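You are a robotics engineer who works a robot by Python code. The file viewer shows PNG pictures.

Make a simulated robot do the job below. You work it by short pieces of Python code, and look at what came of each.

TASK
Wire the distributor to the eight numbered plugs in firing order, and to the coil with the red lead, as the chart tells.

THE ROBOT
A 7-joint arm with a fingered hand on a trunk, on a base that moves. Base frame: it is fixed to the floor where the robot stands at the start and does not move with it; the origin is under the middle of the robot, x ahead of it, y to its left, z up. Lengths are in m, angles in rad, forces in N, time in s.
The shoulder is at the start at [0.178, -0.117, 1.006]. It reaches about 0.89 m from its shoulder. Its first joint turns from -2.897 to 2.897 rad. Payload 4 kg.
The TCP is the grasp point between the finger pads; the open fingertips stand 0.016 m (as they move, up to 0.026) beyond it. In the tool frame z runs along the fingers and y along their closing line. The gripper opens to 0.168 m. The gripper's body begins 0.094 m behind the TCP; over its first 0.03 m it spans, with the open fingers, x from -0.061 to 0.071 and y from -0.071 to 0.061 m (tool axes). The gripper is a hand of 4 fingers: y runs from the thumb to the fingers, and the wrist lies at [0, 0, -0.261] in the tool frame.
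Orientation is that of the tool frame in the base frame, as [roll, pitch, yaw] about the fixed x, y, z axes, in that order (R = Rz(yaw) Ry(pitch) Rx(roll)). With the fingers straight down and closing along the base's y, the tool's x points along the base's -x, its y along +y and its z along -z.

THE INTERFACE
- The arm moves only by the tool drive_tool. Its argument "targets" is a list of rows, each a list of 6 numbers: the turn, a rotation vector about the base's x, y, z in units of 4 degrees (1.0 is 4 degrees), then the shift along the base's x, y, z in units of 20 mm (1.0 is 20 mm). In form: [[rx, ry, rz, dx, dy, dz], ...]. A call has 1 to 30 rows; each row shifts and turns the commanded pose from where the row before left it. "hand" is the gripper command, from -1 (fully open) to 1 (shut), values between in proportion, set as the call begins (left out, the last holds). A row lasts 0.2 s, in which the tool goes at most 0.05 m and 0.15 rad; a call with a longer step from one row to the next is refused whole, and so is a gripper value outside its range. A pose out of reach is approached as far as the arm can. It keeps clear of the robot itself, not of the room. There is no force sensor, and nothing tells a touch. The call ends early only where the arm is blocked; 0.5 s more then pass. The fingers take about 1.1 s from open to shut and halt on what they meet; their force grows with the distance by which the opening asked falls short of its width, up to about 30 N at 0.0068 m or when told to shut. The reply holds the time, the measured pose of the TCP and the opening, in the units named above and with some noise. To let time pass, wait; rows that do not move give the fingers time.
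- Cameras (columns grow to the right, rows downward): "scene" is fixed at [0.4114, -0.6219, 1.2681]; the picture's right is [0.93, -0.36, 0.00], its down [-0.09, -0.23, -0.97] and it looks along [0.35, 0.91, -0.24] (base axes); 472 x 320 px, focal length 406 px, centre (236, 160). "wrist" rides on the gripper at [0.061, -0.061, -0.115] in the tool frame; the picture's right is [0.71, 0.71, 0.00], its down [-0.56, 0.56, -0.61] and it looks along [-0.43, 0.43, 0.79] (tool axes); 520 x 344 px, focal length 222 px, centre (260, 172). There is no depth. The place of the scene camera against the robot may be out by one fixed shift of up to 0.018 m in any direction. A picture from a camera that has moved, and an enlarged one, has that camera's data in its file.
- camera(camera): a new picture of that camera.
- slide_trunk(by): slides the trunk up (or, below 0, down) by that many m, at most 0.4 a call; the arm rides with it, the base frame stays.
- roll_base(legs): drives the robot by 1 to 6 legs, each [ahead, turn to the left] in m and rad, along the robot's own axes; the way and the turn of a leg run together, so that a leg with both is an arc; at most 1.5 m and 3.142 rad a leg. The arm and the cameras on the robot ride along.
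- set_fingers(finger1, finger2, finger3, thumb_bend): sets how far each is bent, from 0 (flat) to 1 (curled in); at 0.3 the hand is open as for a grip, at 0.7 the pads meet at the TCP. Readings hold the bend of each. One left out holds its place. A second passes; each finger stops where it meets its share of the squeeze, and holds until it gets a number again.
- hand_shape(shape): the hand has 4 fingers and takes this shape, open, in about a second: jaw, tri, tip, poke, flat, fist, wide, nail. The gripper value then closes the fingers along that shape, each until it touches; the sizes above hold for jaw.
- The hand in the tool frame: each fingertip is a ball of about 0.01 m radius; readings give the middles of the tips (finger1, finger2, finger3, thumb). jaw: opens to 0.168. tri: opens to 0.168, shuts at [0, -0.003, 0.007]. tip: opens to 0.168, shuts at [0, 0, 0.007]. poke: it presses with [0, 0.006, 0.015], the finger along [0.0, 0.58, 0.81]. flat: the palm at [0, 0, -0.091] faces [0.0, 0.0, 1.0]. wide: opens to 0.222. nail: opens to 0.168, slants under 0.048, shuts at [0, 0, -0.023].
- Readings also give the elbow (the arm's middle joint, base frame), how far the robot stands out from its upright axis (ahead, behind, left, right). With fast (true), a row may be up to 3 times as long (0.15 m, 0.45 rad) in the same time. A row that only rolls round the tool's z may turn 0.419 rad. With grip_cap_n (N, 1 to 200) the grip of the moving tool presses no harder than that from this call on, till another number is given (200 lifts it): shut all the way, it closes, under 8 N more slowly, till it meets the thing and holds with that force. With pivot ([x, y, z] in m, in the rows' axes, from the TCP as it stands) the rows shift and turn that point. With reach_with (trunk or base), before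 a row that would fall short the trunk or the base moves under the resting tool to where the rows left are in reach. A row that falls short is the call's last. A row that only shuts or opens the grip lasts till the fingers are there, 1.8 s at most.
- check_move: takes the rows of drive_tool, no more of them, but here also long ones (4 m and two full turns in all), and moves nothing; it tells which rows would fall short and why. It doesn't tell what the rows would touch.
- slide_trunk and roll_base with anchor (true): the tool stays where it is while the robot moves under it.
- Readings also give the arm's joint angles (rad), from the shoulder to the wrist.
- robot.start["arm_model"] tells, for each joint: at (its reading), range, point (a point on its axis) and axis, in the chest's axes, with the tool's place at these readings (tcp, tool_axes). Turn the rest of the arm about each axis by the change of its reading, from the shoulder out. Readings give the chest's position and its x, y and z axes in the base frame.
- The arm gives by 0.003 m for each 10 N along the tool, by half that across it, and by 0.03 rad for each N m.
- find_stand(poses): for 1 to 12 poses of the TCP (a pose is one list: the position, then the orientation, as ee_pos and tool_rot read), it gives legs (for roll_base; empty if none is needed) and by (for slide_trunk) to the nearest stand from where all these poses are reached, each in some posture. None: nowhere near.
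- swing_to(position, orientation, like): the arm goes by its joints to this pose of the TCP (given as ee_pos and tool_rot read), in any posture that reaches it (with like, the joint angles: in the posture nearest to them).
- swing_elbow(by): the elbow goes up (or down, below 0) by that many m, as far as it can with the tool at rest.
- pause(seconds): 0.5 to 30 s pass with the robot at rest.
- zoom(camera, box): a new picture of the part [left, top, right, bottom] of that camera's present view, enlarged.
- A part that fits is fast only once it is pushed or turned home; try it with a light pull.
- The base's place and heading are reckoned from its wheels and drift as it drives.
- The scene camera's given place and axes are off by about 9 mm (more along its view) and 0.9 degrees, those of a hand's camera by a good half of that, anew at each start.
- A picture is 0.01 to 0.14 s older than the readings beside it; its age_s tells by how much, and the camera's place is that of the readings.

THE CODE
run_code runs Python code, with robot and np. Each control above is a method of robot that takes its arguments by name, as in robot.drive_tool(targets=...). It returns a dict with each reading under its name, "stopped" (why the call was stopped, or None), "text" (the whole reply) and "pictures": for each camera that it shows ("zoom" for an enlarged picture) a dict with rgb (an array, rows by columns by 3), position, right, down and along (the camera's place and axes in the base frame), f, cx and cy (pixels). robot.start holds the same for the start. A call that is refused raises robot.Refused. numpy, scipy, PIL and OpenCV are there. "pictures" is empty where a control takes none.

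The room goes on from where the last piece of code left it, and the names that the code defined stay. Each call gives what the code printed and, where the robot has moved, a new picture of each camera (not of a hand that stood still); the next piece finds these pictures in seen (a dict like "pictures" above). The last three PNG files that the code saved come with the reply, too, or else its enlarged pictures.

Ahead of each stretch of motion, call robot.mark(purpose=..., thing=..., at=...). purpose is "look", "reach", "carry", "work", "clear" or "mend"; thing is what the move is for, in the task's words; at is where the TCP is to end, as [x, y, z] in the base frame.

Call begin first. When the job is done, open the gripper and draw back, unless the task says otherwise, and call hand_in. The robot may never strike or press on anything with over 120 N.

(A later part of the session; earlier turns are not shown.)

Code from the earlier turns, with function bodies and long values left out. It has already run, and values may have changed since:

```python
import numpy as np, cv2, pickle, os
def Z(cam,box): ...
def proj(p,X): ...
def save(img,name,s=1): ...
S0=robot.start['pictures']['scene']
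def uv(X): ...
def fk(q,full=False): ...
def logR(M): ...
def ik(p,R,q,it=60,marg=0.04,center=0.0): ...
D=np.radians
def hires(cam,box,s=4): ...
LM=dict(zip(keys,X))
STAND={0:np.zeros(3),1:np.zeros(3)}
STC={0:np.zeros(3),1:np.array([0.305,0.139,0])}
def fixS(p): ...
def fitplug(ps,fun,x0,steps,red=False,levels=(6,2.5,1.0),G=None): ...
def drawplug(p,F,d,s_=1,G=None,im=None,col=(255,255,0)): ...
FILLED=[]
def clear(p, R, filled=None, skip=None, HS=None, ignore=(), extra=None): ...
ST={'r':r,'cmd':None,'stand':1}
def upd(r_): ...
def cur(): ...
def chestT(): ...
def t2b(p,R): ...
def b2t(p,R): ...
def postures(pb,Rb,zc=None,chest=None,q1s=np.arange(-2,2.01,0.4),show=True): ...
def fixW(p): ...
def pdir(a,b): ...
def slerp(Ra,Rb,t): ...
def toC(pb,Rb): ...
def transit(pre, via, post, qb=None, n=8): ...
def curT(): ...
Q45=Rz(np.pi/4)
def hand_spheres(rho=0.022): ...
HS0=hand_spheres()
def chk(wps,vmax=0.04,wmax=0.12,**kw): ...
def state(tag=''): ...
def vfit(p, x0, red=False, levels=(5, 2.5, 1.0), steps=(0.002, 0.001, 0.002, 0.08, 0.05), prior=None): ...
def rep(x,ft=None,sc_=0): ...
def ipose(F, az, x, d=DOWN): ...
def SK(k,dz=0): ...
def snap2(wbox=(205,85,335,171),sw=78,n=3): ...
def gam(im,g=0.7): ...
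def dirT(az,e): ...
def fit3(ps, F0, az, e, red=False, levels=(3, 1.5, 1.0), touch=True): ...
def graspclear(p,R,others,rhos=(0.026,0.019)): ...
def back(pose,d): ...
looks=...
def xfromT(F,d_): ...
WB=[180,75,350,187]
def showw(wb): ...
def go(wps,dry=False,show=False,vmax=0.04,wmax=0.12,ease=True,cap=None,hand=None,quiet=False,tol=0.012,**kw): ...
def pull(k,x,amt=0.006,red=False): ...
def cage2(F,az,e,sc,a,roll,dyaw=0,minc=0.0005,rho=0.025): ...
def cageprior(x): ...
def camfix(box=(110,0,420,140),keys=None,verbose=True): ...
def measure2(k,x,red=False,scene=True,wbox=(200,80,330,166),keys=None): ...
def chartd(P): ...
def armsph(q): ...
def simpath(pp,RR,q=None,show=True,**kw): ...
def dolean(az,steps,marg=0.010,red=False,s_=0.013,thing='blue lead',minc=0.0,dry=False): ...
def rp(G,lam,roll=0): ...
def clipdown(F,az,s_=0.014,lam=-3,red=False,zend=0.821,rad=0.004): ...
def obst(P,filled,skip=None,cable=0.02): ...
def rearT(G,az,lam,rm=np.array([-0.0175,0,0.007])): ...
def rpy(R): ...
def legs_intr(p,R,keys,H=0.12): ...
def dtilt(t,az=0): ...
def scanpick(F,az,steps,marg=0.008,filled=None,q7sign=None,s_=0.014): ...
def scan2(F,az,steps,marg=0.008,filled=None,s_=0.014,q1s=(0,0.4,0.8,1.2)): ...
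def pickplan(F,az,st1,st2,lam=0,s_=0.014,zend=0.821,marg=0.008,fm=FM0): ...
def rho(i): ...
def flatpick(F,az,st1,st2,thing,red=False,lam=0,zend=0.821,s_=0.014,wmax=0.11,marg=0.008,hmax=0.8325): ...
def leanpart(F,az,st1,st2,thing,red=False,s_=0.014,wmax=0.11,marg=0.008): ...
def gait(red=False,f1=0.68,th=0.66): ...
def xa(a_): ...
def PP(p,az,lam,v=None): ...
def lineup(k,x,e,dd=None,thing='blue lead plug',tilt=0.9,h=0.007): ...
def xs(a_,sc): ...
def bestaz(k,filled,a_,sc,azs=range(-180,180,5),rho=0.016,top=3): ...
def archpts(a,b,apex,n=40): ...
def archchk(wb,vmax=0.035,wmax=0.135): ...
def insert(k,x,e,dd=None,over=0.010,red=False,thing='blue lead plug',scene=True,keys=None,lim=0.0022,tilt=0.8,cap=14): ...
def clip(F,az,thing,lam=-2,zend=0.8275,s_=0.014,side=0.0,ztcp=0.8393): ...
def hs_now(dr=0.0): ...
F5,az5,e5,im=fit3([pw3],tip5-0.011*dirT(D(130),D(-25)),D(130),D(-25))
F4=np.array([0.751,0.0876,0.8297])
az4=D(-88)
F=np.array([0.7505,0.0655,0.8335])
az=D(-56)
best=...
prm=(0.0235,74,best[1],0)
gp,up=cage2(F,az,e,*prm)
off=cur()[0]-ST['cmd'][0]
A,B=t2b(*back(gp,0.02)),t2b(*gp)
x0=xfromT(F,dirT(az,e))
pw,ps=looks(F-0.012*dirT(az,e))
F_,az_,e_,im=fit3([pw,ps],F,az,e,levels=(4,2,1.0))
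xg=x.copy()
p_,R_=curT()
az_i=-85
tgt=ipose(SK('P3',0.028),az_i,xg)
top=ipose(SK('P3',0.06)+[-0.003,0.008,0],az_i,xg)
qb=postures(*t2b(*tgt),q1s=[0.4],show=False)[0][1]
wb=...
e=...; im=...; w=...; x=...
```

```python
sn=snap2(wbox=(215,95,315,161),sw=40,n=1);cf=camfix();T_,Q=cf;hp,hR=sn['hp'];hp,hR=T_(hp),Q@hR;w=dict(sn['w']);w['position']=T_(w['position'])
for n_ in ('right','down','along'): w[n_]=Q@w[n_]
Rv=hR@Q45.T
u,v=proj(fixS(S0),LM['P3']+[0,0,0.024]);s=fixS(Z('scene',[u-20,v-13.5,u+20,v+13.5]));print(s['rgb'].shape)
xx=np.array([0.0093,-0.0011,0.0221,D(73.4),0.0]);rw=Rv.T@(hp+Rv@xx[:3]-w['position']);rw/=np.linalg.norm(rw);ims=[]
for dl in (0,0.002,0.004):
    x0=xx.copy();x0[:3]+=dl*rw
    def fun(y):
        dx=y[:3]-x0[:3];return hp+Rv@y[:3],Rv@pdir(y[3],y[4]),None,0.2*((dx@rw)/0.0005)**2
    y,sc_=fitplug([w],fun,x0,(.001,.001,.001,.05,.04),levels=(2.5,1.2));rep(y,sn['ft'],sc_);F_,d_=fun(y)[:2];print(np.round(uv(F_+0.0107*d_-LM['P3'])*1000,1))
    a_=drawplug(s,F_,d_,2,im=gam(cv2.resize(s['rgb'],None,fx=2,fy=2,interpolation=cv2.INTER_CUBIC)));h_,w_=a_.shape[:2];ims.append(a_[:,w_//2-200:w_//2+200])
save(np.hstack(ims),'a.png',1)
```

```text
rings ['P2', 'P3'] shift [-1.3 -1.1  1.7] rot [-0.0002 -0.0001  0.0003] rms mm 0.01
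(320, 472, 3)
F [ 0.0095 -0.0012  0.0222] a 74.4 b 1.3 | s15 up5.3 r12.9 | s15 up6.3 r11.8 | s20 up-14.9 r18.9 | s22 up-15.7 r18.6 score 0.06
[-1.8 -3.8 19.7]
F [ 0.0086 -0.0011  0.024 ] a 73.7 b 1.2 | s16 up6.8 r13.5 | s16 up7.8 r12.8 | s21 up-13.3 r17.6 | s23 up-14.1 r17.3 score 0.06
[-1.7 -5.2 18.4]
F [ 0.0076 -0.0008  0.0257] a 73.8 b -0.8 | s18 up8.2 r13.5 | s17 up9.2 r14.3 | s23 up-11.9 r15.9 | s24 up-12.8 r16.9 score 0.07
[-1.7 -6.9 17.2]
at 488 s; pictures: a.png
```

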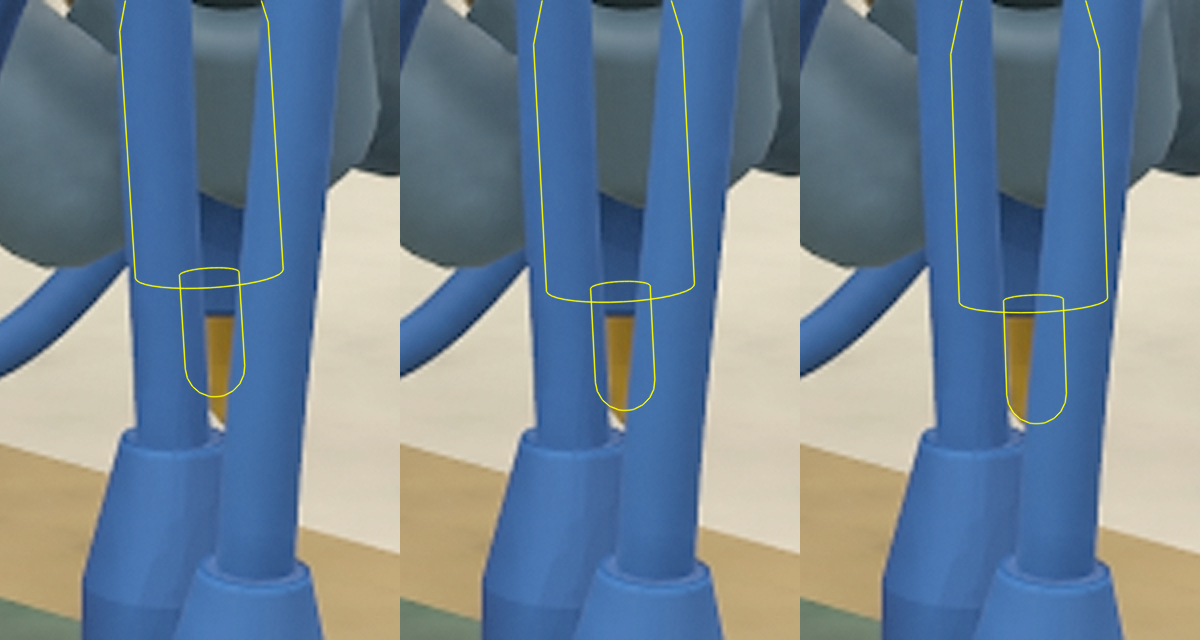

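```python
x=np.array([0.0074,-0.0008,0.0261,D(73.8),D(-0.3)])
F_,d_=hp+Rv@x[:3],Rv@pdir(x[3],x[4]);e=uv(F_+0.0107*d_-LM['P3']);dd=uv(d_);print(e,dd)
x,e,ok=insert('P3',x,e,dd,over=0.012,scene=False,tilt=0.95)
```

```text
[-0.0016 -0.0072  0.0169] [-0.0447 -0.1328 -0.9901]
t 489.1 at [ 0.9533 -0.1079  0.9772] err [-0.9 -0.8  0.2] q [ 0.79 -1.08  0.59  1.33  0.79  1.18  0.25]
rings ['P2', 'P3'] shift [-0.9 -2.2  1.3] rot [-0.0001 -0.      0.0014] rms mm 0.03
F [ 0.007  -0.0013  0.0259] a 74.2 b 0.2 | s18 up8.7 r14.5 | s18 up10.1 r14.2 | s23 up-11.5 r16.1 | s24 up-11.2 r14.5 score 0.09
ball-socket [-0.2  0.2  8.6] d [ 0.006 -0.009 -1.   ]
t 494.3 at [ 0.9531 -0.1079  0.9566] err [-1.2 -0.6 10.9] q [ 0.85 -1.14  0.62  1.35  0.7   1.13  0.36]
 t 494.3 err [-1.2 -0.6 10.9] gap 0.0146 rho/z f1,th,f2,f3: 13.9/4.7 15.1/4.3 14.3/7.0 14.7/6.1 h [0.9492 0.9494 0.9529 0.9535]
face-socket if no slip [ 2.6  2.3 -3.6]
P3 gap mm -3.0 level 1.00
few rings ['P2']
P3 gap (hand camera) mm -3.0 level 0.40 untied
at 494 s; pictures: scene, wrist, a.png, b.png
```

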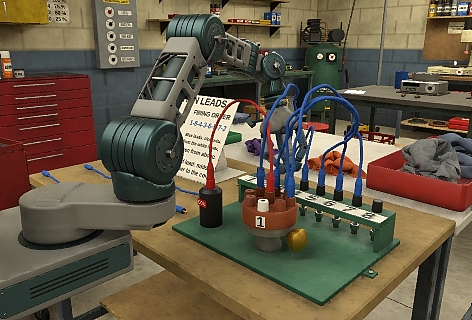

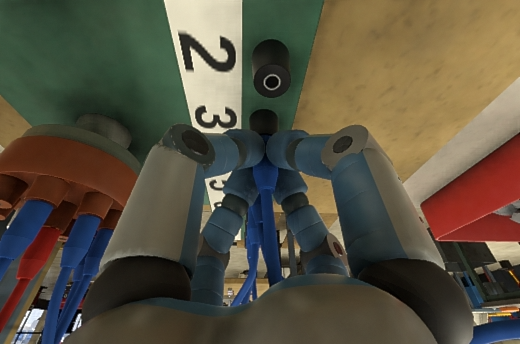

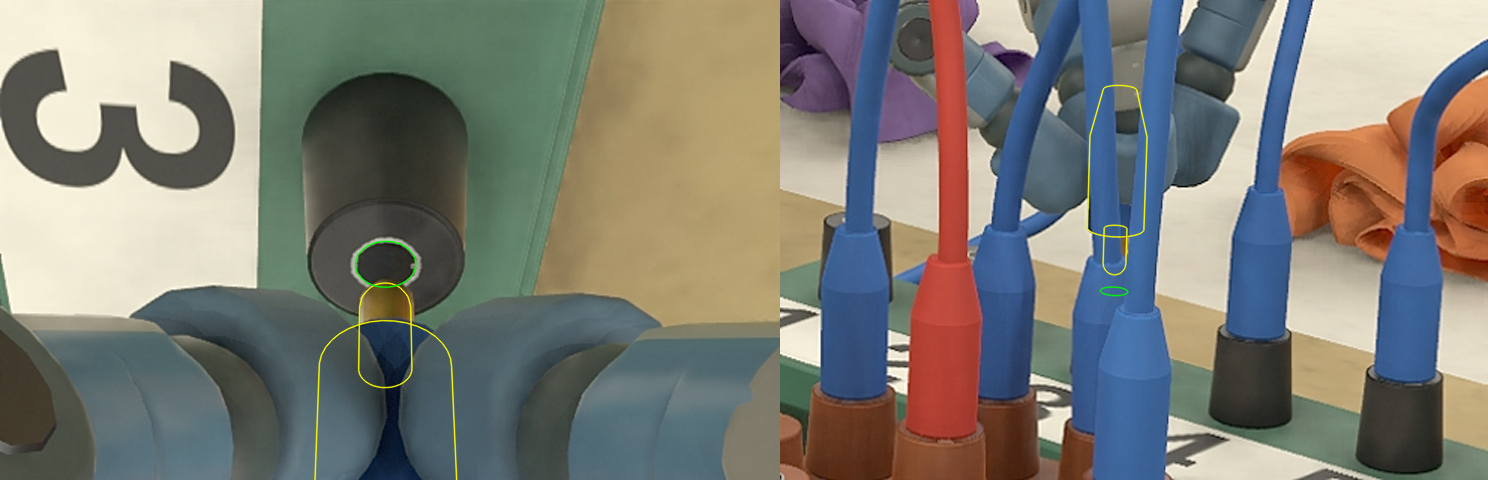

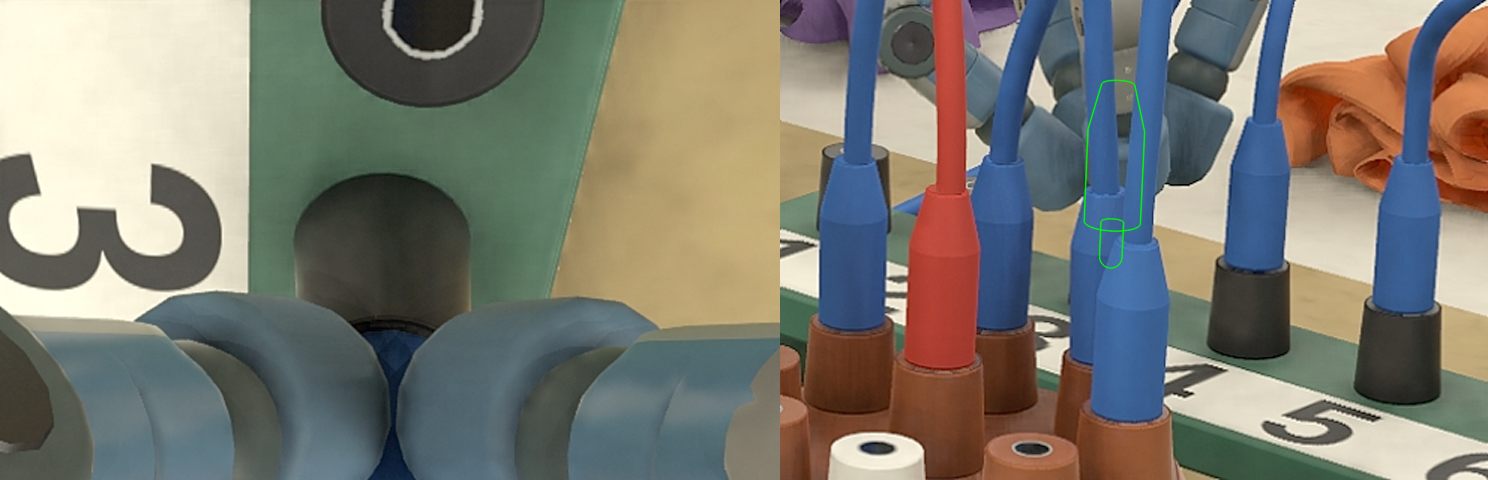

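```python
im=pull('P3',x);save(im,'b.png',1)
print(F5,np.degrees([az5,e5]))
FIL=FILLED+['P3']
def scancage(F,az,e,prms,dfw=(0,0.06),filled=None):
    c_,Rc=chestT()
    for prm in prms:
        gp,up=cage2(F,az,e,*prm);o=[]
        for d in dfw:
            L=postures(*t2b(*gp),chest=(c_+Rc[:,0]*d,Rc),q1s=np.arange(-1.2,1.3,0.4),show=False)
            if L:
                m,q=max(L,key=lambda t:t[0]);P,r_=armsph(q);P=P+[d,0,0];o.append('m%.2f q1 %.1f %s'%(m,q[0],clear(*gp,HS=hand_spheres(0.026),ignore=('table',),filled=filled,extra=(P,r_-0.012))))
            else: o.append('-')
        print(prm,'up %.4f'%up,' | '.join(o))
scancage(F5,az5,e5,[(0.026,a_,rl,yw) for a_ in (44,50) for rl in (0,-15,-25) for yw in (0,-15,-25)],filled=FIL)
```

```text
t 495.5 at [ 0.9546 -0.1073  0.9581] err [ 0.4 -0.1 -4.5] q [ 0.83 -1.12  0.62  1.35  0.72  1.14  0.33]
 t 495.5 err [ 0.4 -0.1 -4.5] gap 0.0145 rho/z f1,th,f2,f3: 15.4/5.4 15.0/6.1 14.3/7.0 14.7/6.1 h [0.9499 0.9494 0.9542 0.9551]
face-socket if no slip [ 1.3  2.5 -2.2]
[1.017  0.1351 0.8287] [131.9652 -19.4245]
(0.026, 44, 0, 0) up 0.0020 - | m0.54 q1 0.0 (0.0422, 'board', 'f3')
(0.026, 44, 0, -15) up 0.0020 - | m0.73 q1 0.0 (0.0326, 'board', 'f3')
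(0.026, 44, 0, -25) up 0.0020 m0.34 q1 0.0 (0.026, 'rail', 'f3') | m0.80 q1 0.0 (0.026, 'rail', 'f3')
(0.026, 44, -15, 0) up 0.0059 - | m0.69 q1 0.0 (0.0411, 'rail', 'th')
(0.026, 44, -15, -15) up 0.0059 m0.65 q1 0.0 (0.0276, 'board', 'f3') | m0.81 q1 0.4 (0.0276, 'board', 'f3')
(0.026, 44, -15, -25) up 0.0059 m0.79 q1 0.4 (0.0213, 'board', 'f3') | m0.88 q1 0.4 (0.0213, 'board', 'f3')
(0.026, 44, -25, 0) up 0.0079 m0.38 q1 0.0 (0.0267, 'rail', 'th') | m0.67 q1 0.4 (0.0267, 'rail', 'th')
(0.026, 44, -25, -15) up 0.0079 m0.72 q1 0.4 (0.0255, 'board', 'f3') | m0.81 q1 0.4 (0.0255, 'board', 'f3')
(0.026, 44, -25, -25) up 0.0079 m0.84 q1 0.4 (0.0145, 'rail', 'palm') | m0.91 q1 0.8 (0.0145, 'rail', 'palm')
(0.026, 50, 0, 0) up 0.0036 - | -
(0.026, 50, 0, -15) up 0.0036 - | m0.45 q1 0.0 (0.0291, 'board', 'f3')
(0.026, 50, 0, -25) up 0.0036 - | m0.62 q1 0.0 (0.0233, 'board', 'f3')
(0.026, 50, -15, 0) up 0.0075 - | m0.39 q1 0.0 (0.0387, 'rail', 'th')
(0.026, 50, -15, -15) up 0.0075 m0.18 q1 0.0 (0.0261, 'board', 'f3') | m0.64 q1 0.4 (0.0261, 'board', 'f3')
(0.026, 50, -15, -25) up 0.0075 m0.60 q1 0.4 (0.018, 'board', 'f3') | m0.74 q1 0.4 (0.018, 'board', 'f3')
(0.026, 50, -25, 0) up 0.0096 - | m0.45 q1 0.4 (0.0257, 'rail', 'th')
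(0.026, 50, -25, -15) up 0.0096 m0.50 q1 0.4 (0.0252, 'rail', 'palm') | m0.66 q1 0.4 (0.0252, 'rail', 'palm')
(0.026, 50, -25, -25) up 0.0096 m0.67 q1 0.4 (0.0159, 'board', 'f3') | m0.75 q1 0.8 (0.0159, 'board', 'f3')
at 496 s; pictures: scene, wrist, b.png
```

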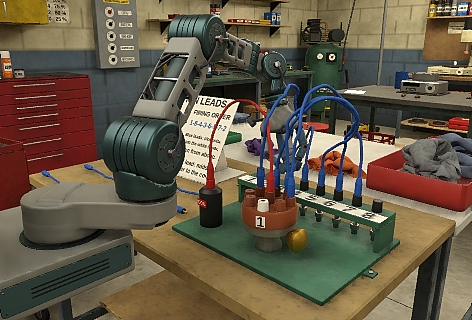

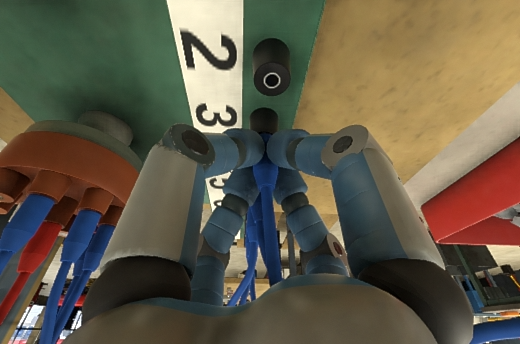

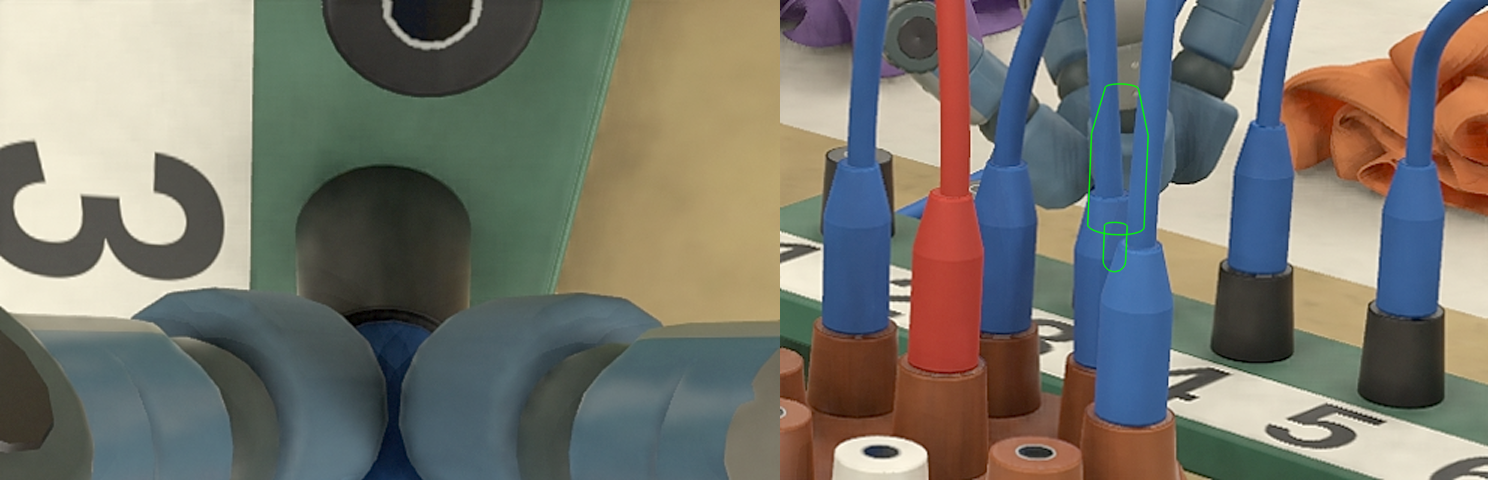

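```python
scancage(F5,az5,e5,[(0.026,a_,rl,yw) for a_,rl,yw in ((34,0,-8),(34,-8,-8),(38,-8,-8),(38,-8,-14),(42,-8,-14),(42,-8,-20),(45,-8,-24),(45,-5,-30),(48,-5,-34))],dfw=(0,),filled=FIL)
```

```text
(0.026, 34, 0, -8) up 0.0000 m0.79 q1 0.0 (0.0279, 'chart', 'cam')
(0.026, 34, -8, -8) up 0.0013 m0.94 q1 0.0 (0.0375, 'board', 'f3')
(0.026, 38, -8, -8) up 0.0025 m0.75 q1 0.0 (0.0367, 'board', 'f3')
(0.026, 38, -8, -14) up 0.0025 m0.82 q1 0.0 (0.033, 'board', 'f3')
(0.026, 42, -8, -14) up 0.0036 m0.62 q1 0.0 (0.0313, 'board', 'f3')
(0.026, 42, -8, -20) up 0.0036 m0.72 q1 0.0 (0.0277, 'board', 'f3')
(0.026, 45, -8, -24) up 0.0044 m0.66 q1 0.0 (0.024, 'board', 'f3')
(0.026, 45, -5, -30) up 0.0037 m0.69 q1 0.0 (0.0213, 'rail', 'f3')
(0.026, 48, -5, -34) up 0.0045 m0.65 q1 0.4 (0.0186, 'rail', 'f3')
at 496 s; pictures: none, as the robot has not moved
```

```python
pm,Rm=b2t(*cur());Rv=Rm@Q45.T;Xd=Rv[:,0]*[1,1,0];Xd/=np.linalg.norm(Xd)
pre=[(pm+[0,0,0.016]+0.004*Xd,Rm,0.01),(pm+[0,0,0.038]+0.025*Xd,Rm,0.02)]
prm=(0.026,38,-3,-8);gp,up=cage2(F5,az5,e5,*prm);pg=back(gp,0.04)
wb=[t2b(*w[:2])+tuple(w[2:]) for w in pre]+[t2b(np.array([0.975,-0.005,1.0]),slerp(Rm,gp[1],0.3)),t2b(np.array([1.02,0.075,0.945]),slerp(Rm,gp[1],0.8))+(0.03,),t2b(*pg)+(0.02,)]
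showw(wb);go(wb+[t2b(*gp)],dry=True,show=True,wmax=0.14,filled=FIL,skip='P3')
if chk(wb+[t2b(*gp)],wmax=0.14) and ST['chart']>0.015:
    robot.mark(purpose='clear',thing='plug seated in plug 3',at=[float(v) for v in wb[1][0]])
    upd(robot.drive_tool(targets=[[0,0,0,0,0,0]],hand=0.56));FILLED.append('P3')
    go(wb[:2],wmax=0.14)
    im0=Z('wrist',(180,110,350,230))['rgb']
    robot.mark(purpose='reach',thing='free plug of the blue lead from plug 4',at=[float(v) for v in t2b(*gp)[0]])
    go(wb[2:],wmax=0.14);state()
    pw,ps=looks(F5-0.012*dirT(az5,e5));F5,az5,e5,im=fit3([pw],F5,az5,e5,levels=(6,3,1.5,1.0));save(np.hstack([im,im0[:320]]),'a.png',1.3);rep(xfromT(F5,dirT(az5,e5)))
```

```text
[ 0.954 -0.103  0.974] z [ 0.02 -0.28 -0.96] Xaz 95
[ 0.952 -0.082  0.996] z [ 0.02 -0.28 -0.96] Xaz 95
[ 0.975 -0.005  1.   ] z [ 0.   -0.1  -0.99] Xaz 104
[1.02  0.075 0.945] z [-0.09  0.18 -0.98] Xaz 119
[1.04  0.103 0.883] z [-0.14  0.29 -0.95] Xaz 126
0 [ 0.82 -1.11  0.61  1.34  0.73  1.15  0.32] 0.0001 (0.0132, 'P3', 'th')
4 [ 0.69 -1.03  0.57  1.27  0.81  1.28  0.2 ] 0.0 (0.0475, 'P2', 'th')
8 [ 0.74 -1.07  1.28  0.08  0.51  1.84  0.17] 0.0 (0.0433, 'plugcoil', 'arm')
12 [ 0.08 -0.26  1.43  0.04  1.06  1.92 -0.67] 0.0001 (0.0267, 'plugcoil', 'arm')
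13 [-0.23  0.13  1.49  0.04  1.13  1.91 -0.84] 0.0072 (0.0466, 'rail', 'f3')
14 [-0.23  0.1   1.53  0.04  1.26  1.89 -0.96] 0.0143 (0.0401, 'board', 'f3')
n 14 ikerr 0.0143 worst (0.0132, 'P3', 'th', 0) chart (0.042, 'cam', 14) table 0.001 q [-0.23  0.1   1.53  0.04  1.26  1.89 -0.96]
n 14 ikerr 0.0143 worst (0.0132, 'P3', 'th', 0) chart (0.042, 'cam', 14) table 0.001 q [-0.23  0.1   1.53  0.04  1.26  1.89 -0.96]
would fall short: row 13, 14 (row 13: joint 4 at its end (1 is at the shoulder); short by 0.01 m and 0.0 rad; another posture of the arm reaches the last pose; with reach_with the robot looks for a place from which the rows are in reach)
at 496 s; pictures: scene, wrist
```

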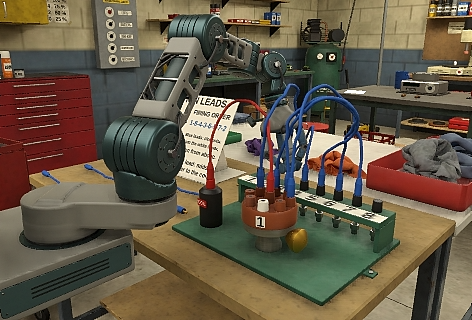

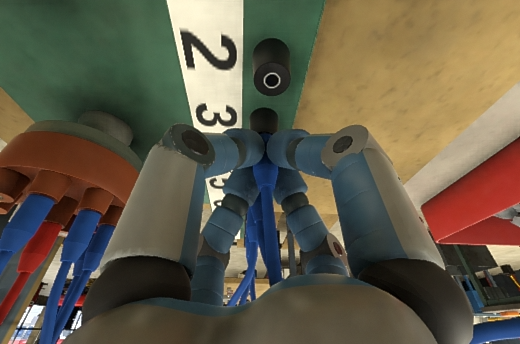

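```python
L=postures(*t2b(*gp),q1s=np.arange(-0.8,0.9,0.4))
qb=postures(*t2b(*gp),q1s=[0.0],show=False)[0][1]
wb=transit(pre,[(0.945,-0.01,1.005),(0.985,0.06,0.975)],[back(gp,0.075),pg+(0.02,)],qb=qb,n=6)
showw(wb);go(wb+[t2b(*gp)],dry=True,show=True,wmax=0.14,filled=FIL,skip='P3');archchk(wb)
if chk(wb+[t2b(*gp)],wmax=0.14) and ST['chart']>0.015:
    robot.mark(purpose='clear',thing='plug seated in plug 3',at=[float(v) for v in wb[1][0]])
    upd(robot.drive_tool(targets=[[0,0,0,0,0,0]],hand=0.56));FILLED.append('P3')
    go(wb[:2],wmax=0.14)
    im0=Z('wrist',(180,110,350,230))['rgb']
    robot.mark(purpose='reach',thing='free plug of the blue lead from plug 4',at=[float(v) for v in t2b(*gp)[0]])
    go(wb[2:],wmax=0.14);state()
    pw,ps=looks(F5-0.012*dirT(az5,e5));F5,az5,e5,im=fit3([pw],F5,az5,e5,levels=(6,3,1.5,1.0));save(np.hstack([im,im0[:320]]),'a.png',1.3);rep(xfromT(F5,dirT(az5,e5)))
```

```text
[ 0.    0.06  1.19  0.74 -0.99  1.23  1.05] margin 0.48
[ 0.954 -0.103  0.974] z [ 0.02 -0.28 -0.96] Xaz 95
[ 0.952 -0.082  0.996] z [ 0.02 -0.28 -0.96] Xaz 95
[ 0.941 -0.039  1.004] z [-0.01 -0.16 -0.99] Xaz 102
[ 0.949 -0.002  1.004] z [-0.03 -0.07 -1.  ] Xaz 109
[0.968 0.035 0.991] z [-0.05 -0.   -1.  ] Xaz 115
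[0.988 0.064 0.972] z [-0.07  0.08 -0.99] Xaz 120
[1.014 0.083 0.947] z [-0.08  0.17 -0.98] Xaz 123
[1.045 0.093 0.916] z [-0.14  0.29 -0.95] Xaz 126
[1.04  0.103 0.883] z [-0.14  0.29 -0.95] Xaz 126
0 [ 0.82 -1.11  0.61  1.34  0.73  1.15  0.32] 0.0001 (0.0132, 'P3', 'th')
4 [ 0.7  -1.04  0.54  1.31  0.84  1.27  0.19] 0.0 (0.0483, 'P2', 'f1')
8 [ 0.89 -1.26  1.18  0.22  0.37  1.8   0.3 ] 0.0 (0.0471, 'P1', 'f3')
11 [-0.06 -0.06  1.41  0.04  0.96  1.94 -0.65] 0.0034 (0.0363, 'plugcoil', 'arm')
12 [-0.1  -0.02  1.44  0.04  1.03  1.93 -0.72] 0.0026 (0.0379, 'plugcoil', 'arm')
13 [-0.22  0.11  1.49  0.04  1.14  1.91 -0.85] 0.006 (0.0454, 'rail', 'f3')
14 [-0.23  0.1   1.53  0.04  1.26  1.89 -0.96] 0.0143 (0.0401, 'board', 'f3')
n 14 ikerr 0.0143 worst (0.0132, 'P3', 'th', 0) chart (0.042, 'cam', 14) table 0.001 q [-0.23  0.1   1.53  0.04  1.26  1.89 -0.96]
{'red': (0.136, 'th', 5), 'T4': (0.112, 'f3', 1), 'T5': (0.067, 'f3', 0), 'T6': (0.162, 'f3', 0)}
n 14 ikerr 0.0143 worst (0.0132, 'P3', 'th', 0) chart (0.042, 'cam', 14) table 0.001 q [-0.23  0.1   1.53  0.04  1.26  1.89 -0.96]
would fall short: row 11, 14 (row 11: joint 4 at its end (1 is at the shoulder); short by 0.005 m and 0.017 rad; another posture of the arm reaches the last pose; with reach_with the robot looks for a place from which the rows are in reach)
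at 496 s; pictures: scene, wrist
```

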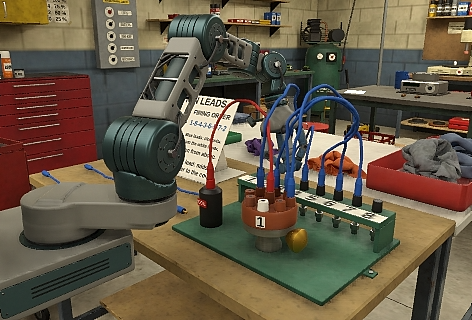

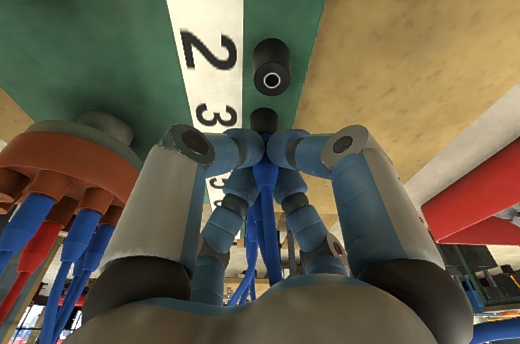

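```python
def qpose(q):
    c_,Rc=chestT();p,R=fk(q);return Rc@p+c_,Rc@R
def swingchk(qa,qb,n=12,**kw):
    wc=9;worst=(9,)
    for t in np.linspace(0,1,n+1):
        q=qa+(qb-qa)*t;p,R=b2t(*qpose(q));ex=armsph(q);cl=clear(p,R,extra=ex,ignore=('chart',),**kw);P=np.vstack([HS0[0]@R.T+p,ex[0]]);dc=(chartd(P)-np.r_[HS0[1],ex[1]]).min();wc=min(wc,dc);worst=min(worst,cl)
        if int(round(t*n))%2==0: print(np.round(p,3),np.round((R@Q45.T)[:,2],2),cl,round(dc,3))
    return worst,wc
qa=np.array(ST['r']['joint angles'])
for w_ in pre: qa,_=ik(*toC(*t2b(*w_[:2])),qa)
hp_=back(gp,0.065);qe,er=ik(*toC(*t2b(*hp_)),qb);print(np.round(qa,2),np.round(qe,2),er)
print(swingchk(qa,qe,filled=FIL))
```

```text
[ 0.68 -1.02  0.55  1.32  0.9   1.22  0.18] [ 0.16 -0.12  0.94  0.99 -0.78  1.23  0.87] 0.029890846657797912
[ 0.952 -0.082  0.996] [ 0.02 -0.28 -0.96] (0.0054, 'plugP3', 'f3') 0.188
[ 0.989 -0.054  0.973] [ 0.03 -0.2  -0.98] (0.0169, 'plugP3', 'f3') 0.155
[ 1.017 -0.024  0.951] [ 0.03 -0.11 -0.99] (0.023, 'P1', 'th') 0.128
[1.034 0.005 0.933] [ 0.02 -0.02 -1.  ] (0.0283, 'rail', 'th') 0.106
[1.042 0.034 0.917] [-0.01  0.07 -1.  ] (0.0296, 'rail', 'th') 0.091
[1.039 0.059 0.906] [-0.05  0.16 -0.99] (0.0367, 'rail', 'th') 0.084
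[1.028 0.079 0.898] [-0.1   0.24 -0.97] (0.0349, 'rail', 'f3') 0.075
((0.0046, 'plugP3', 'f3'), np.float64(0.07540668760626945))
at 496 s; pictures: none, as the robot has not moved
```

```python
def rollto(d):
    r_=upd(robot.roll_base(legs=[[d,0]]));k=ST['stand'];n=max(STAND)+1;STAND[n]=STAND[k].copy();STC[n]=np.r_[r_['robot x, y, heading'][:2],0];ST['stand']=n;ST['cmd']=None
    print('rolled',r_['stopped'],r_['robot x, y, heading'],np.round(curT()[0],3))
mid=(np.array([0.935,0.035,0.985]),slerp(Rm,gp[1],0.75))
wb=[t2b(*w[:2])+tuple(w[2:]) for w in pre]+[t2b(np.array([0.935,-0.03,1.0]),slerp(Rm,gp[1],0.35)),t2b(*mid)]
q=go(wb,dry=True,show=True,wmax=0.14,filled=FIL,skip='P3');archchk(wb)
if chk(wb,wmax=0.14):
    robot.mark(purpose='clear',thing='plug seated in plug 3',at=[float(v) for v in wb[1][0]])
    upd(robot.drive_tool(targets=[[0,0,0,0,0,0]],hand=0.56));FILLED.append('P3')
    go(wb[:2],wmax=0.14)
    im0=Z('wrist',(180,110,350,230))['rgb']
    robot.mark(purpose='reach',thing='free plug of the blue lead from plug 4',at=[float(v) for v in t2b(*gp)[0]])
    go(wb[2:],wmax=0.14);rollto(0.06)
    pw,ps=looks(F5-0.012*dirT(az5,e5));F5,az5,e5,im=fit3([pw],F5,az5,e5,levels=(6,3,1.5,1.0));save(np.hstack([im,im0[:320]]),'a.png',1.3)
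```

```text
0 [ 0.82 -1.11  0.61  1.34  0.73  1.15  0.32] 0.0001 (0.0132, 'P3', 'th')
4 [ 0.71 -1.05  0.55  1.31  0.83  1.25  0.21] 0.0 (0.0451, 'P2', 'f1')
8 [ 0.9  -1.06  0.65  1.14 -0.61  1.36  1.1 ] 0.0002 (0.0423, 'P1', 'f2')
9 [ 0.82 -0.95  0.65  1.17 -0.73  1.32  1.14] 0.0 (0.0409, 'P1', 'f3')
n 9 ikerr 0.0002 worst (0.0132, 'P3', 'th', 0) chart (0.143, 'f1', 9) table 0.120 q [ 0.82 -0.95  0.65  1.17 -0.73  1.32  1.14]
{'red': (0.126, 'th', 6), 'T4': (0.112, 'f3', 1), 'T5': (0.067, 'f3', 0), 'T6': (0.162, 'f3', 0)}
n 9 ikerr 0.0002 worst (0.0132, 'P3', 'th', 0) chart (0.143, 'f1', 9) table 0.120 q [ 0.82 -0.95  0.65  1.17 -0.73  1.32  1.14]
every row is in reach
t 497.8 at [ 0.9524 -0.0837  0.9959] err [-0.  -1.2 -0.2] q [ 0.69 -1.03  0.55  1.33  0.88  1.21  0.21]
t 499.5 at [0.9335 0.034  0.9855] err [-1.5 -1.   0.5] q [ 0.8  -0.93  0.62  1.22 -0.68  1.31  1.09]
rolled None [0.3602, 0.1633, 0.425] [0.994 0.034 0.984]
F [1.0192 0.1342 0.8286] az 132.2 e -18.0 score 0.56
at 501 s; pictures: scene, wrist, a.png
```

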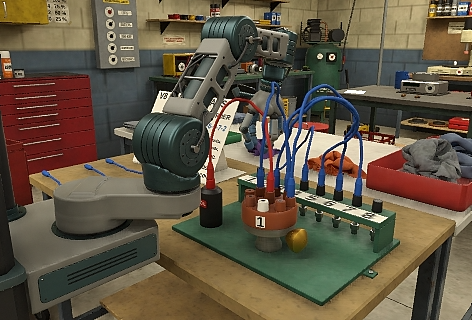

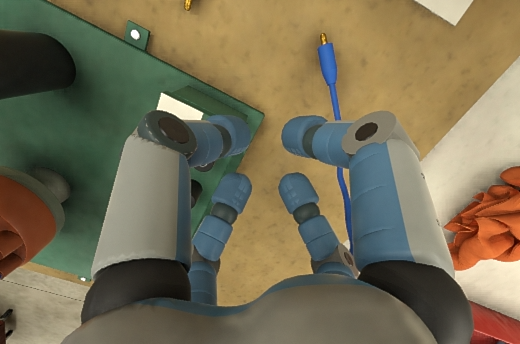

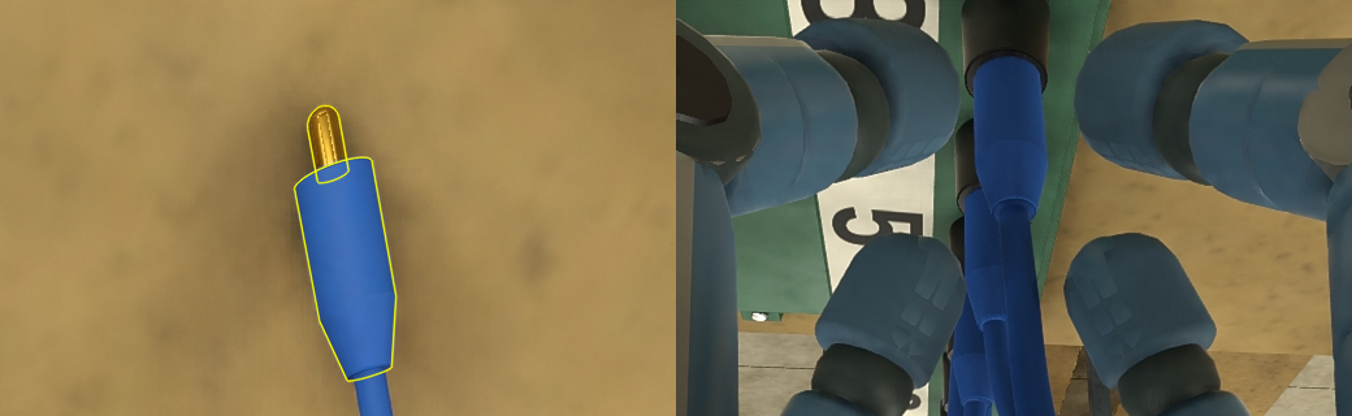

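```python
prm=(0.027,45,0,-6);gp,up=cage2(F5,az5,e5,*prm);print(up);postures(*t2b(*gp),q1s=np.arange(-0.8,0.9,0.4))
pg=(gp[0]+[-0.001,-0.004,0.032],gp[1]);w1=(gp[0]+[-0.012,-0.03,0.085],slerp(curT()[1],gp[1],0.6))
wb=[t2b(*w1)+(0.03,),t2b(*pg)+(0.02,)]
go(wb+[t2b(*gp)],dry=True,show=True,wmax=0.14)
if chk(wb+[t2b(*gp)],wmax=0.14) and ST['chart']>0.015:
    go(wb,wmax=0.14,hand=0.6,cap=14);state()
    pw,ps=looks(F5-0.012*dirT(az5,e5));F5,az5,e5,im=fit3([pw],F5,az5,e5,levels=(4,2,1.0));save(im,'a.png',1.3);rep(xfromT(F5,dirT(az5,e5)))
```

```text
0.003057306189952424
[-0.4   0.37  1.44  0.31  1.33  1.97 -1.17] margin 0.04
[ 0.    0.12  1.09  1.01 -1.06  1.18  1.01] margin 0.40
0 [ 0.8  -0.93  0.62  1.22 -0.67  1.31  1.09] 0.0001 (0.0446, 'P1', 'f3')
4 [ 0.32 -0.29  0.88  1.07 -1.1   1.23  1.22] 0.0002 (0.0419, 'rail', 'f3')
6 [ 0.05  0.08  1.05  0.92 -1.31  1.23  1.29] 0.0016 (0.0466, 'rail', 'f3')
7 [ 0.04  0.09  1.13  0.88 -1.28  1.22  1.24] 0.0013 (0.0411, 'plugcoil', 'arm')
8 [ 0.1   0.    1.26  0.71 -1.39  1.22  1.38] 0.0002 (0.0267, 'plugcoil', 'arm')
n 8 ikerr 0.0016 worst (0.0267, 'plugcoil', 'arm', 8) chart (0.053, 'cam', 8) table 0.001 q [ 0.1   0.    1.26  0.71 -1.39  1.22  1.38]
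n 8 ikerr 0.0016 worst (0.0267, 'plugcoil', 'arm', 8) chart (0.053, 'cam', 8) table 0.001 q [ 0.1   0.    1.26  0.71 -1.39  1.22  1.38]
would fall short: row 7 (row 7: the arm can't take that pose from this posture; short by 0.025 m and 0.035 rad; another posture of the arm reaches the last pose; with reach_with the robot looks for a place from which the rows are in reach)
at 501 s; pictures: scene, wrist
```

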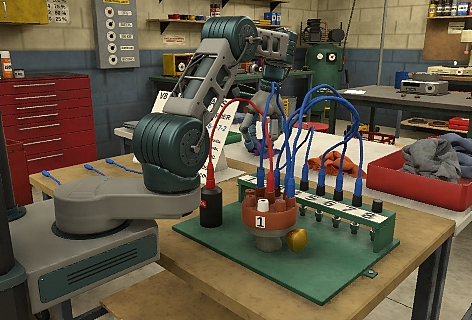

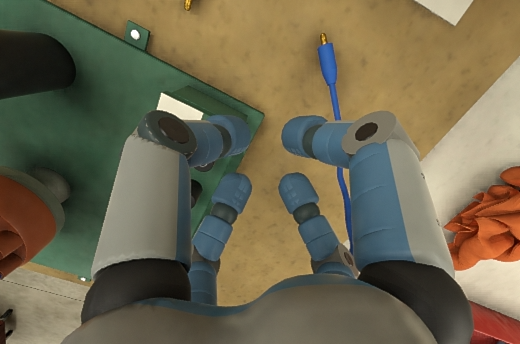

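```python
prm=(0.027,45,-4,-20);gp,up=cage2(F5,az5,e5,*prm);print(up);postures(*t2b(*gp),q1s=np.arange(-0.8,0.9,0.4))
g1,_=cage2(F5,az5,e5,0.027,37,-4,-8)
pg=(g1[0]+[-0.001,-0.003,0.03],g1[1]);w1=(g1[0]+[-0.012,-0.03,0.085],slerp(curT()[1],g1[1],0.6))
wb=[t2b(*w1)+(0.03,),t2b(*pg)+(0.02,)];rest=[t2b(*g1)+(0.012,),t2b(*gp)+(0.008,)]
go(wb+rest,dry=True,show=True,wmax=0.14)
if chk(wb+rest,wmax=0.14) and ST['chart']>0.015:
    go(wb,wmax=0.14,hand=0.57,cap=14);state()
    pw,ps=looks(F5-0.012*dirT(az5,e5));F5,az5,e5,im=fit3([pw],F5,az5,e5,levels=(4,2,1.0));save(im,'a.png',1.3);rep(xfromT(F5,dirT(az5,e5)))
```

```text
0.004201338478580563
[-0.4   0.68  0.95  1.27 -0.85  1.02  0.8 ] margin 0.62
[ 0.    0.14  0.86  1.44 -0.75  0.91  0.81] margin 0.72
[ 0.4  -0.4   0.92  1.32 -0.77  0.89  0.98] margin 0.69
0 [ 0.8  -0.93  0.62  1.22 -0.67  1.31  1.09] 0.0001 (0.0446, 'P1', 'f3')
4 [ 0.63 -0.76  0.83  1.11 -0.77  1.18  1.06] 0.0 (0.0407, 'rail', 'f3')
8 [ 0.61 -0.76  1.    1.06 -0.73  1.07  0.96] 0.0 (0.046, 'rail', 'f3')
12 [ 0.61 -0.67  1.02  1.12 -0.84  0.93  1.13] 0.0 (0.0294, 'board', 'f3')
n 12 ikerr 0.0003 worst (0.0294, 'board', 'f3', 12) chart (0.046, 'cam', 9) table 0.001 q [ 0.61 -0.67  1.02  1.12 -0.84  0.93  1.13]
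n 12 ikerr 0.0003 worst (0.0294, 'board', 'f3', 12) chart (0.046, 'cam', 9) table 0.001 q [ 0.61 -0.67  1.02  1.12 -0.84  0.93  1.13]
every row is in reach
t 502.3 at [1.0374 0.1113 0.8751] err [ 1.   1.3 -0.4] q [ 0.57 -0.7   0.94  1.09 -0.76  1.09  0.98]
 t 502.3 err [ 1.   1.3 -0.4] gap 0.036 rho/z f1,th,f2,f3: 27.0/7.0 27.3/7.1 27.0/5.9 28.5/6.7 h [0.8758 0.8735 0.8646 0.861 ]
F [1.0179 0.1353 0.8283] az 131.6 e -18.5 score 0.55
F [ 0.014 -0.005  0.054] a 37.2 b -7.1 | s27 up40.2 r45.6 | s22 up40.3 r44.1 | s58 up18.3 r25.3 | s53 up17.0 r28.0 score 0.00
at 502 s; pictures: scene, wrist, a.png
```

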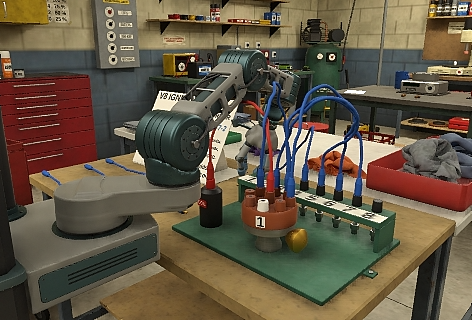

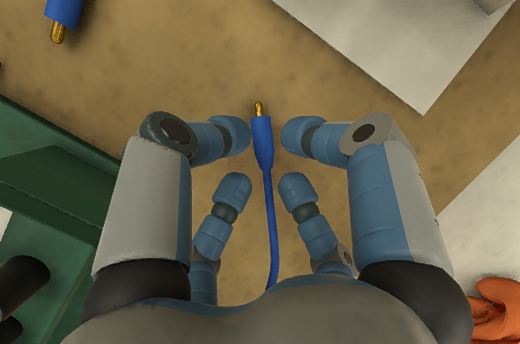

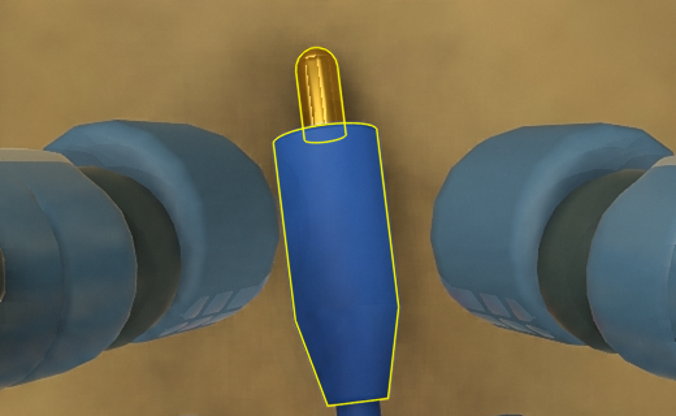

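```python
prm=(0.027,45,-2,-15);gp,up=cage2(F5,az5,e5,*prm,rho=0.0275);g1,_=cage2(F5,az5,e5,0.027,40,-3,-9,rho=0.0275);print(up)
off=cur()[0]-ST['cmd'][0];off[2]=np.clip(off[2],-0.001,0.001)
A,B=t2b(g1[0]+[0,0,0.006],g1[1]),t2b(*gp);wb=[(A[0]-off,A[1],0.012),(B[0]-off,B[1],0.006)]
go(wb,dry=True,wmax=0.08)
if chk(wb,wmax=0.08):
    go(wb,wmax=0.08);state()
    pw,ps=looks(F5-0.012*dirT(az5,e5));F5,az5,e5,im=fit3([pw],F5,az5,e5,levels=(4,2,1.0));save(im,'a.png',1.3);rep(xfromT(F5,dirT(az5,e5)))
```

```text
0.004412643149564521
n 5 ikerr 0.0002 worst (0.0327, 'board', 'f3', 5) chart (0.05, 'cam', 3) table 0.003 q [ 0.51 -0.56  1.03  1.11 -0.88  1.    1.11]
n 5 ikerr 0.0002 worst (0.0327, 'board', 'f3', 5) chart (0.05, 'cam', 3) table 0.003 q [ 0.51 -0.56  1.03  1.11 -0.88  1.    1.11]
every row is in reach
t 503.8 at [1.0371 0.113  0.8486] err [2.  1.  0.6] q [ 0.5  -0.53  1.03  1.09 -0.91  1.01  1.13]
 t 503.8 err [2.  1.  0.6] gap 0.036 rho/z f1,th,f2,f3: 27.0/7.0 27.3/7.1 27.0/5.9 28.5/6.7 h [0.8516 0.8503 0.8355 0.8329]
F [1.0208 0.1344 0.8283] az 131.7 e -19.1 score 0.45
F [ 0.0146 -0.0054  0.0299] a 46.0 b -14.3 | s19 up18.4 r28.0 | s9 up18.7 r25.5 | s45 up-7.2 r15.8 | s36 up-8.5 r26.0 score 0.00
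at 504 s; pictures: scene, wrist, a.png
```

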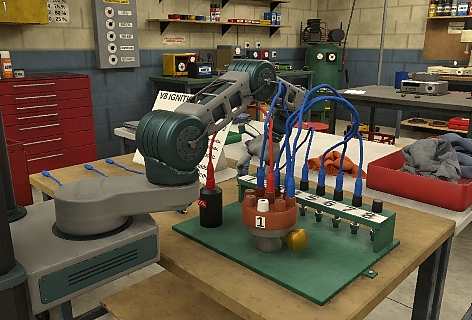

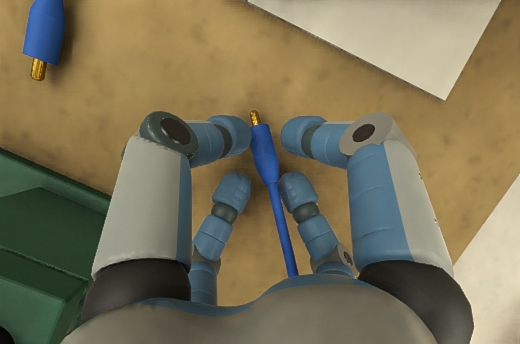

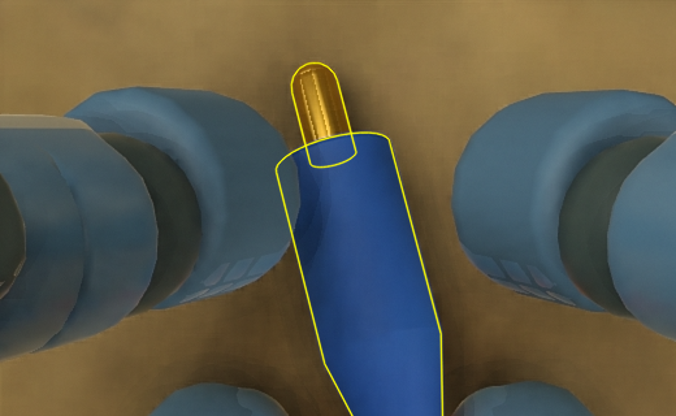

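```python
upd(robot.drive_tool(targets=[[0,0,0,0,0,0]],hand=1,grip_cap_n=7));state()
w=fixW(Z('wrist',WB));x,im=vfit(w,np.array([0.016,-0.002,0.027,D(54),D(-6)]),prior=cageprior);save(im,'b.png',1.5)
```

```text
t 505.2 err [1.  0.8 1.3] gap 0.0142 rho/z f1,th,f2,f3: 12.6/6.5 16.7/6.3 17.3/6.9 19.5/6.5 h [0.8479 0.8485 0.838  0.8368]
F [ 0.0167 -0.0078  0.0303] a 49.2 b -10.2 | s26 up9.7 r15.7 | s20 up11.7 r14.3 | s40 up-6.6 r14.7 | s36 up-7.5 r14.6 score 0.30
at 505 s; pictures: scene, wrist, b.png
```

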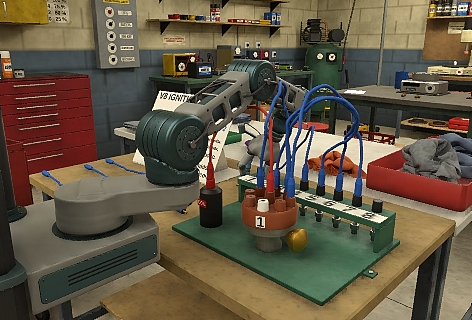

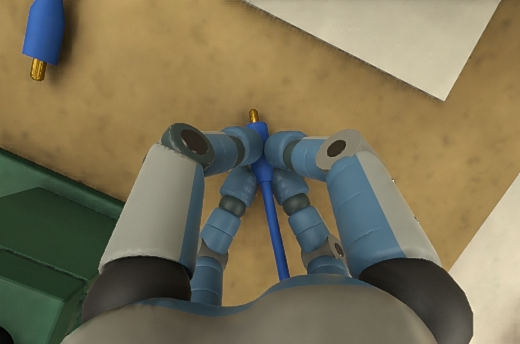

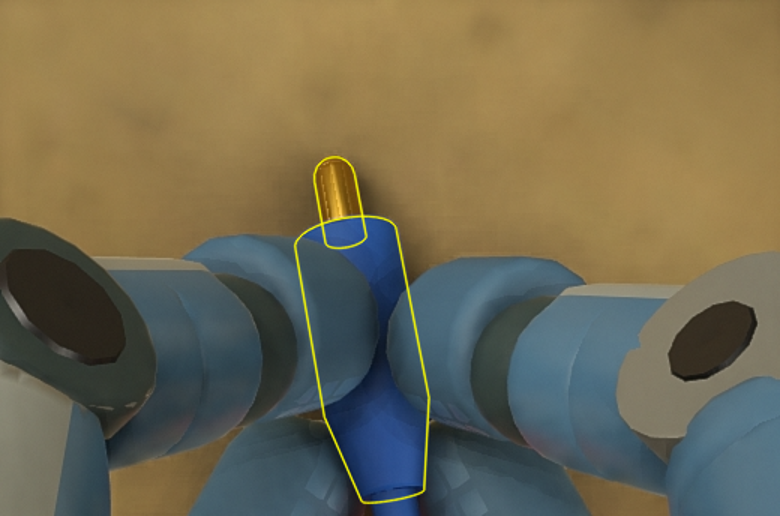

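```python
p_,R_=curT()
wb=[t2b(p_+[-0.002,0,0.03],R_)+(0.015,),PP((1.005,0.075,0.97),128,8,0.03),PP((0.97,0.03,1.06),138,-4,0.035)]
q=go(wb,dry=True,show=True,wmax=0.13)
if chk(wb,wmax=0.13) and ST['chart']>0.015:
    robot.mark(purpose='carry',thing='blue lead from plug 4 to tower 2',at=[float(v) for v in t2b(SK('T2',0.06),np.eye(3))[0]])
    go(wb,wmax=0.13,cap=8);rollto(-0.06);state()
    w=fixW(Z('wrist',WB));x,im=vfit(w,x,prior=cageprior,levels=(4,2,1.2));save(im,'b.png',1.5)
    print([(a_,clear(*ipose(SK('T2'),a_,x),HS=hs_now(),ignore=('T2',))[:2]) for a_ in range(-30,45,5)])
```

```text
0 [ 0.51 -0.55  1.03  1.1  -0.89  1.    1.12] 0.0001 (0.0327, 'board', 'f3')
4 [ 0.55 -0.65  0.85  1.13 -0.85  1.14  1.12] 0.0 (0.0382, 'rail', 'f3')
8 [ 0.99 -1.31  0.68  0.97 -0.37  1.5   0.73] 0.0001 (0.0804, 'P1', 'f3')
10 [ 1.25 -1.59  0.81  0.58 -0.42  1.72  0.71] 0.0 (0.114, 'P1', 'f3')
n 10 ikerr 0.0002 worst (0.0327, 'board', 'f3', 0) chart (0.053, 'cam', 0) table 0.003 q [ 1.25 -1.59  0.81  0.58 -0.42  1.72  0.71]
n 10 ikerr 0.0002 worst (0.0327, 'board', 'f3', 0) chart (0.053, 'cam', 0) table 0.003 q [ 1.25 -1.59  0.81  0.58 -0.42  1.72  0.71]
every row is in reach
t 507.9 at [0.9734 0.0329 1.058 ] err [ 3.4  2.9 -2. ] q [ 1.19 -1.52  0.78  0.66 -0.56  1.69  0.84]
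rolled None [0.3093, 0.1379, 0.425] [0.914 0.033 1.059]
 t 509.6 err None gap 0.0132 rho/z f1,th,f2,f3: 12.2/7.0 15.3/5.5 15.5/7.3 18.3/6.5 h [1.0513 1.0527 1.0524 1.0533]
F [ 0.0155 -0.0067  0.0311] a 54.5 b -8.5 | s25 up8.5 r14.3 | s23 up10.8 r13.3 | s37 up-7.9 r14.5 | s35 up-8.4 r14.7 score 0.29
[(-30, (0.006, 'plugT3')), (-25, (0.0073, 'plugT3')), (-20, (0.0087, 'plugT3')), (-15, (0.0075, 'plugC')), (-10, (0.0064, 'plugC')), (-5, (0.0053, 'plugC')), (0, (0.0026, 'plugC')), (5, (0.0002, 'plugC')), (10, (-0.0016, 'plugC')), (15, (-0.0027, 'plugC')), (20, (-0.0027, 'plugC')), (25, (-0.0017, 'plugC')), (30, (0.0001, 'plugC')), (35, (0.0025, 'plugC')), (40, (0.0014, 'plugT3'))]
at 510 s; pictures: scene, wrist, b.png
```

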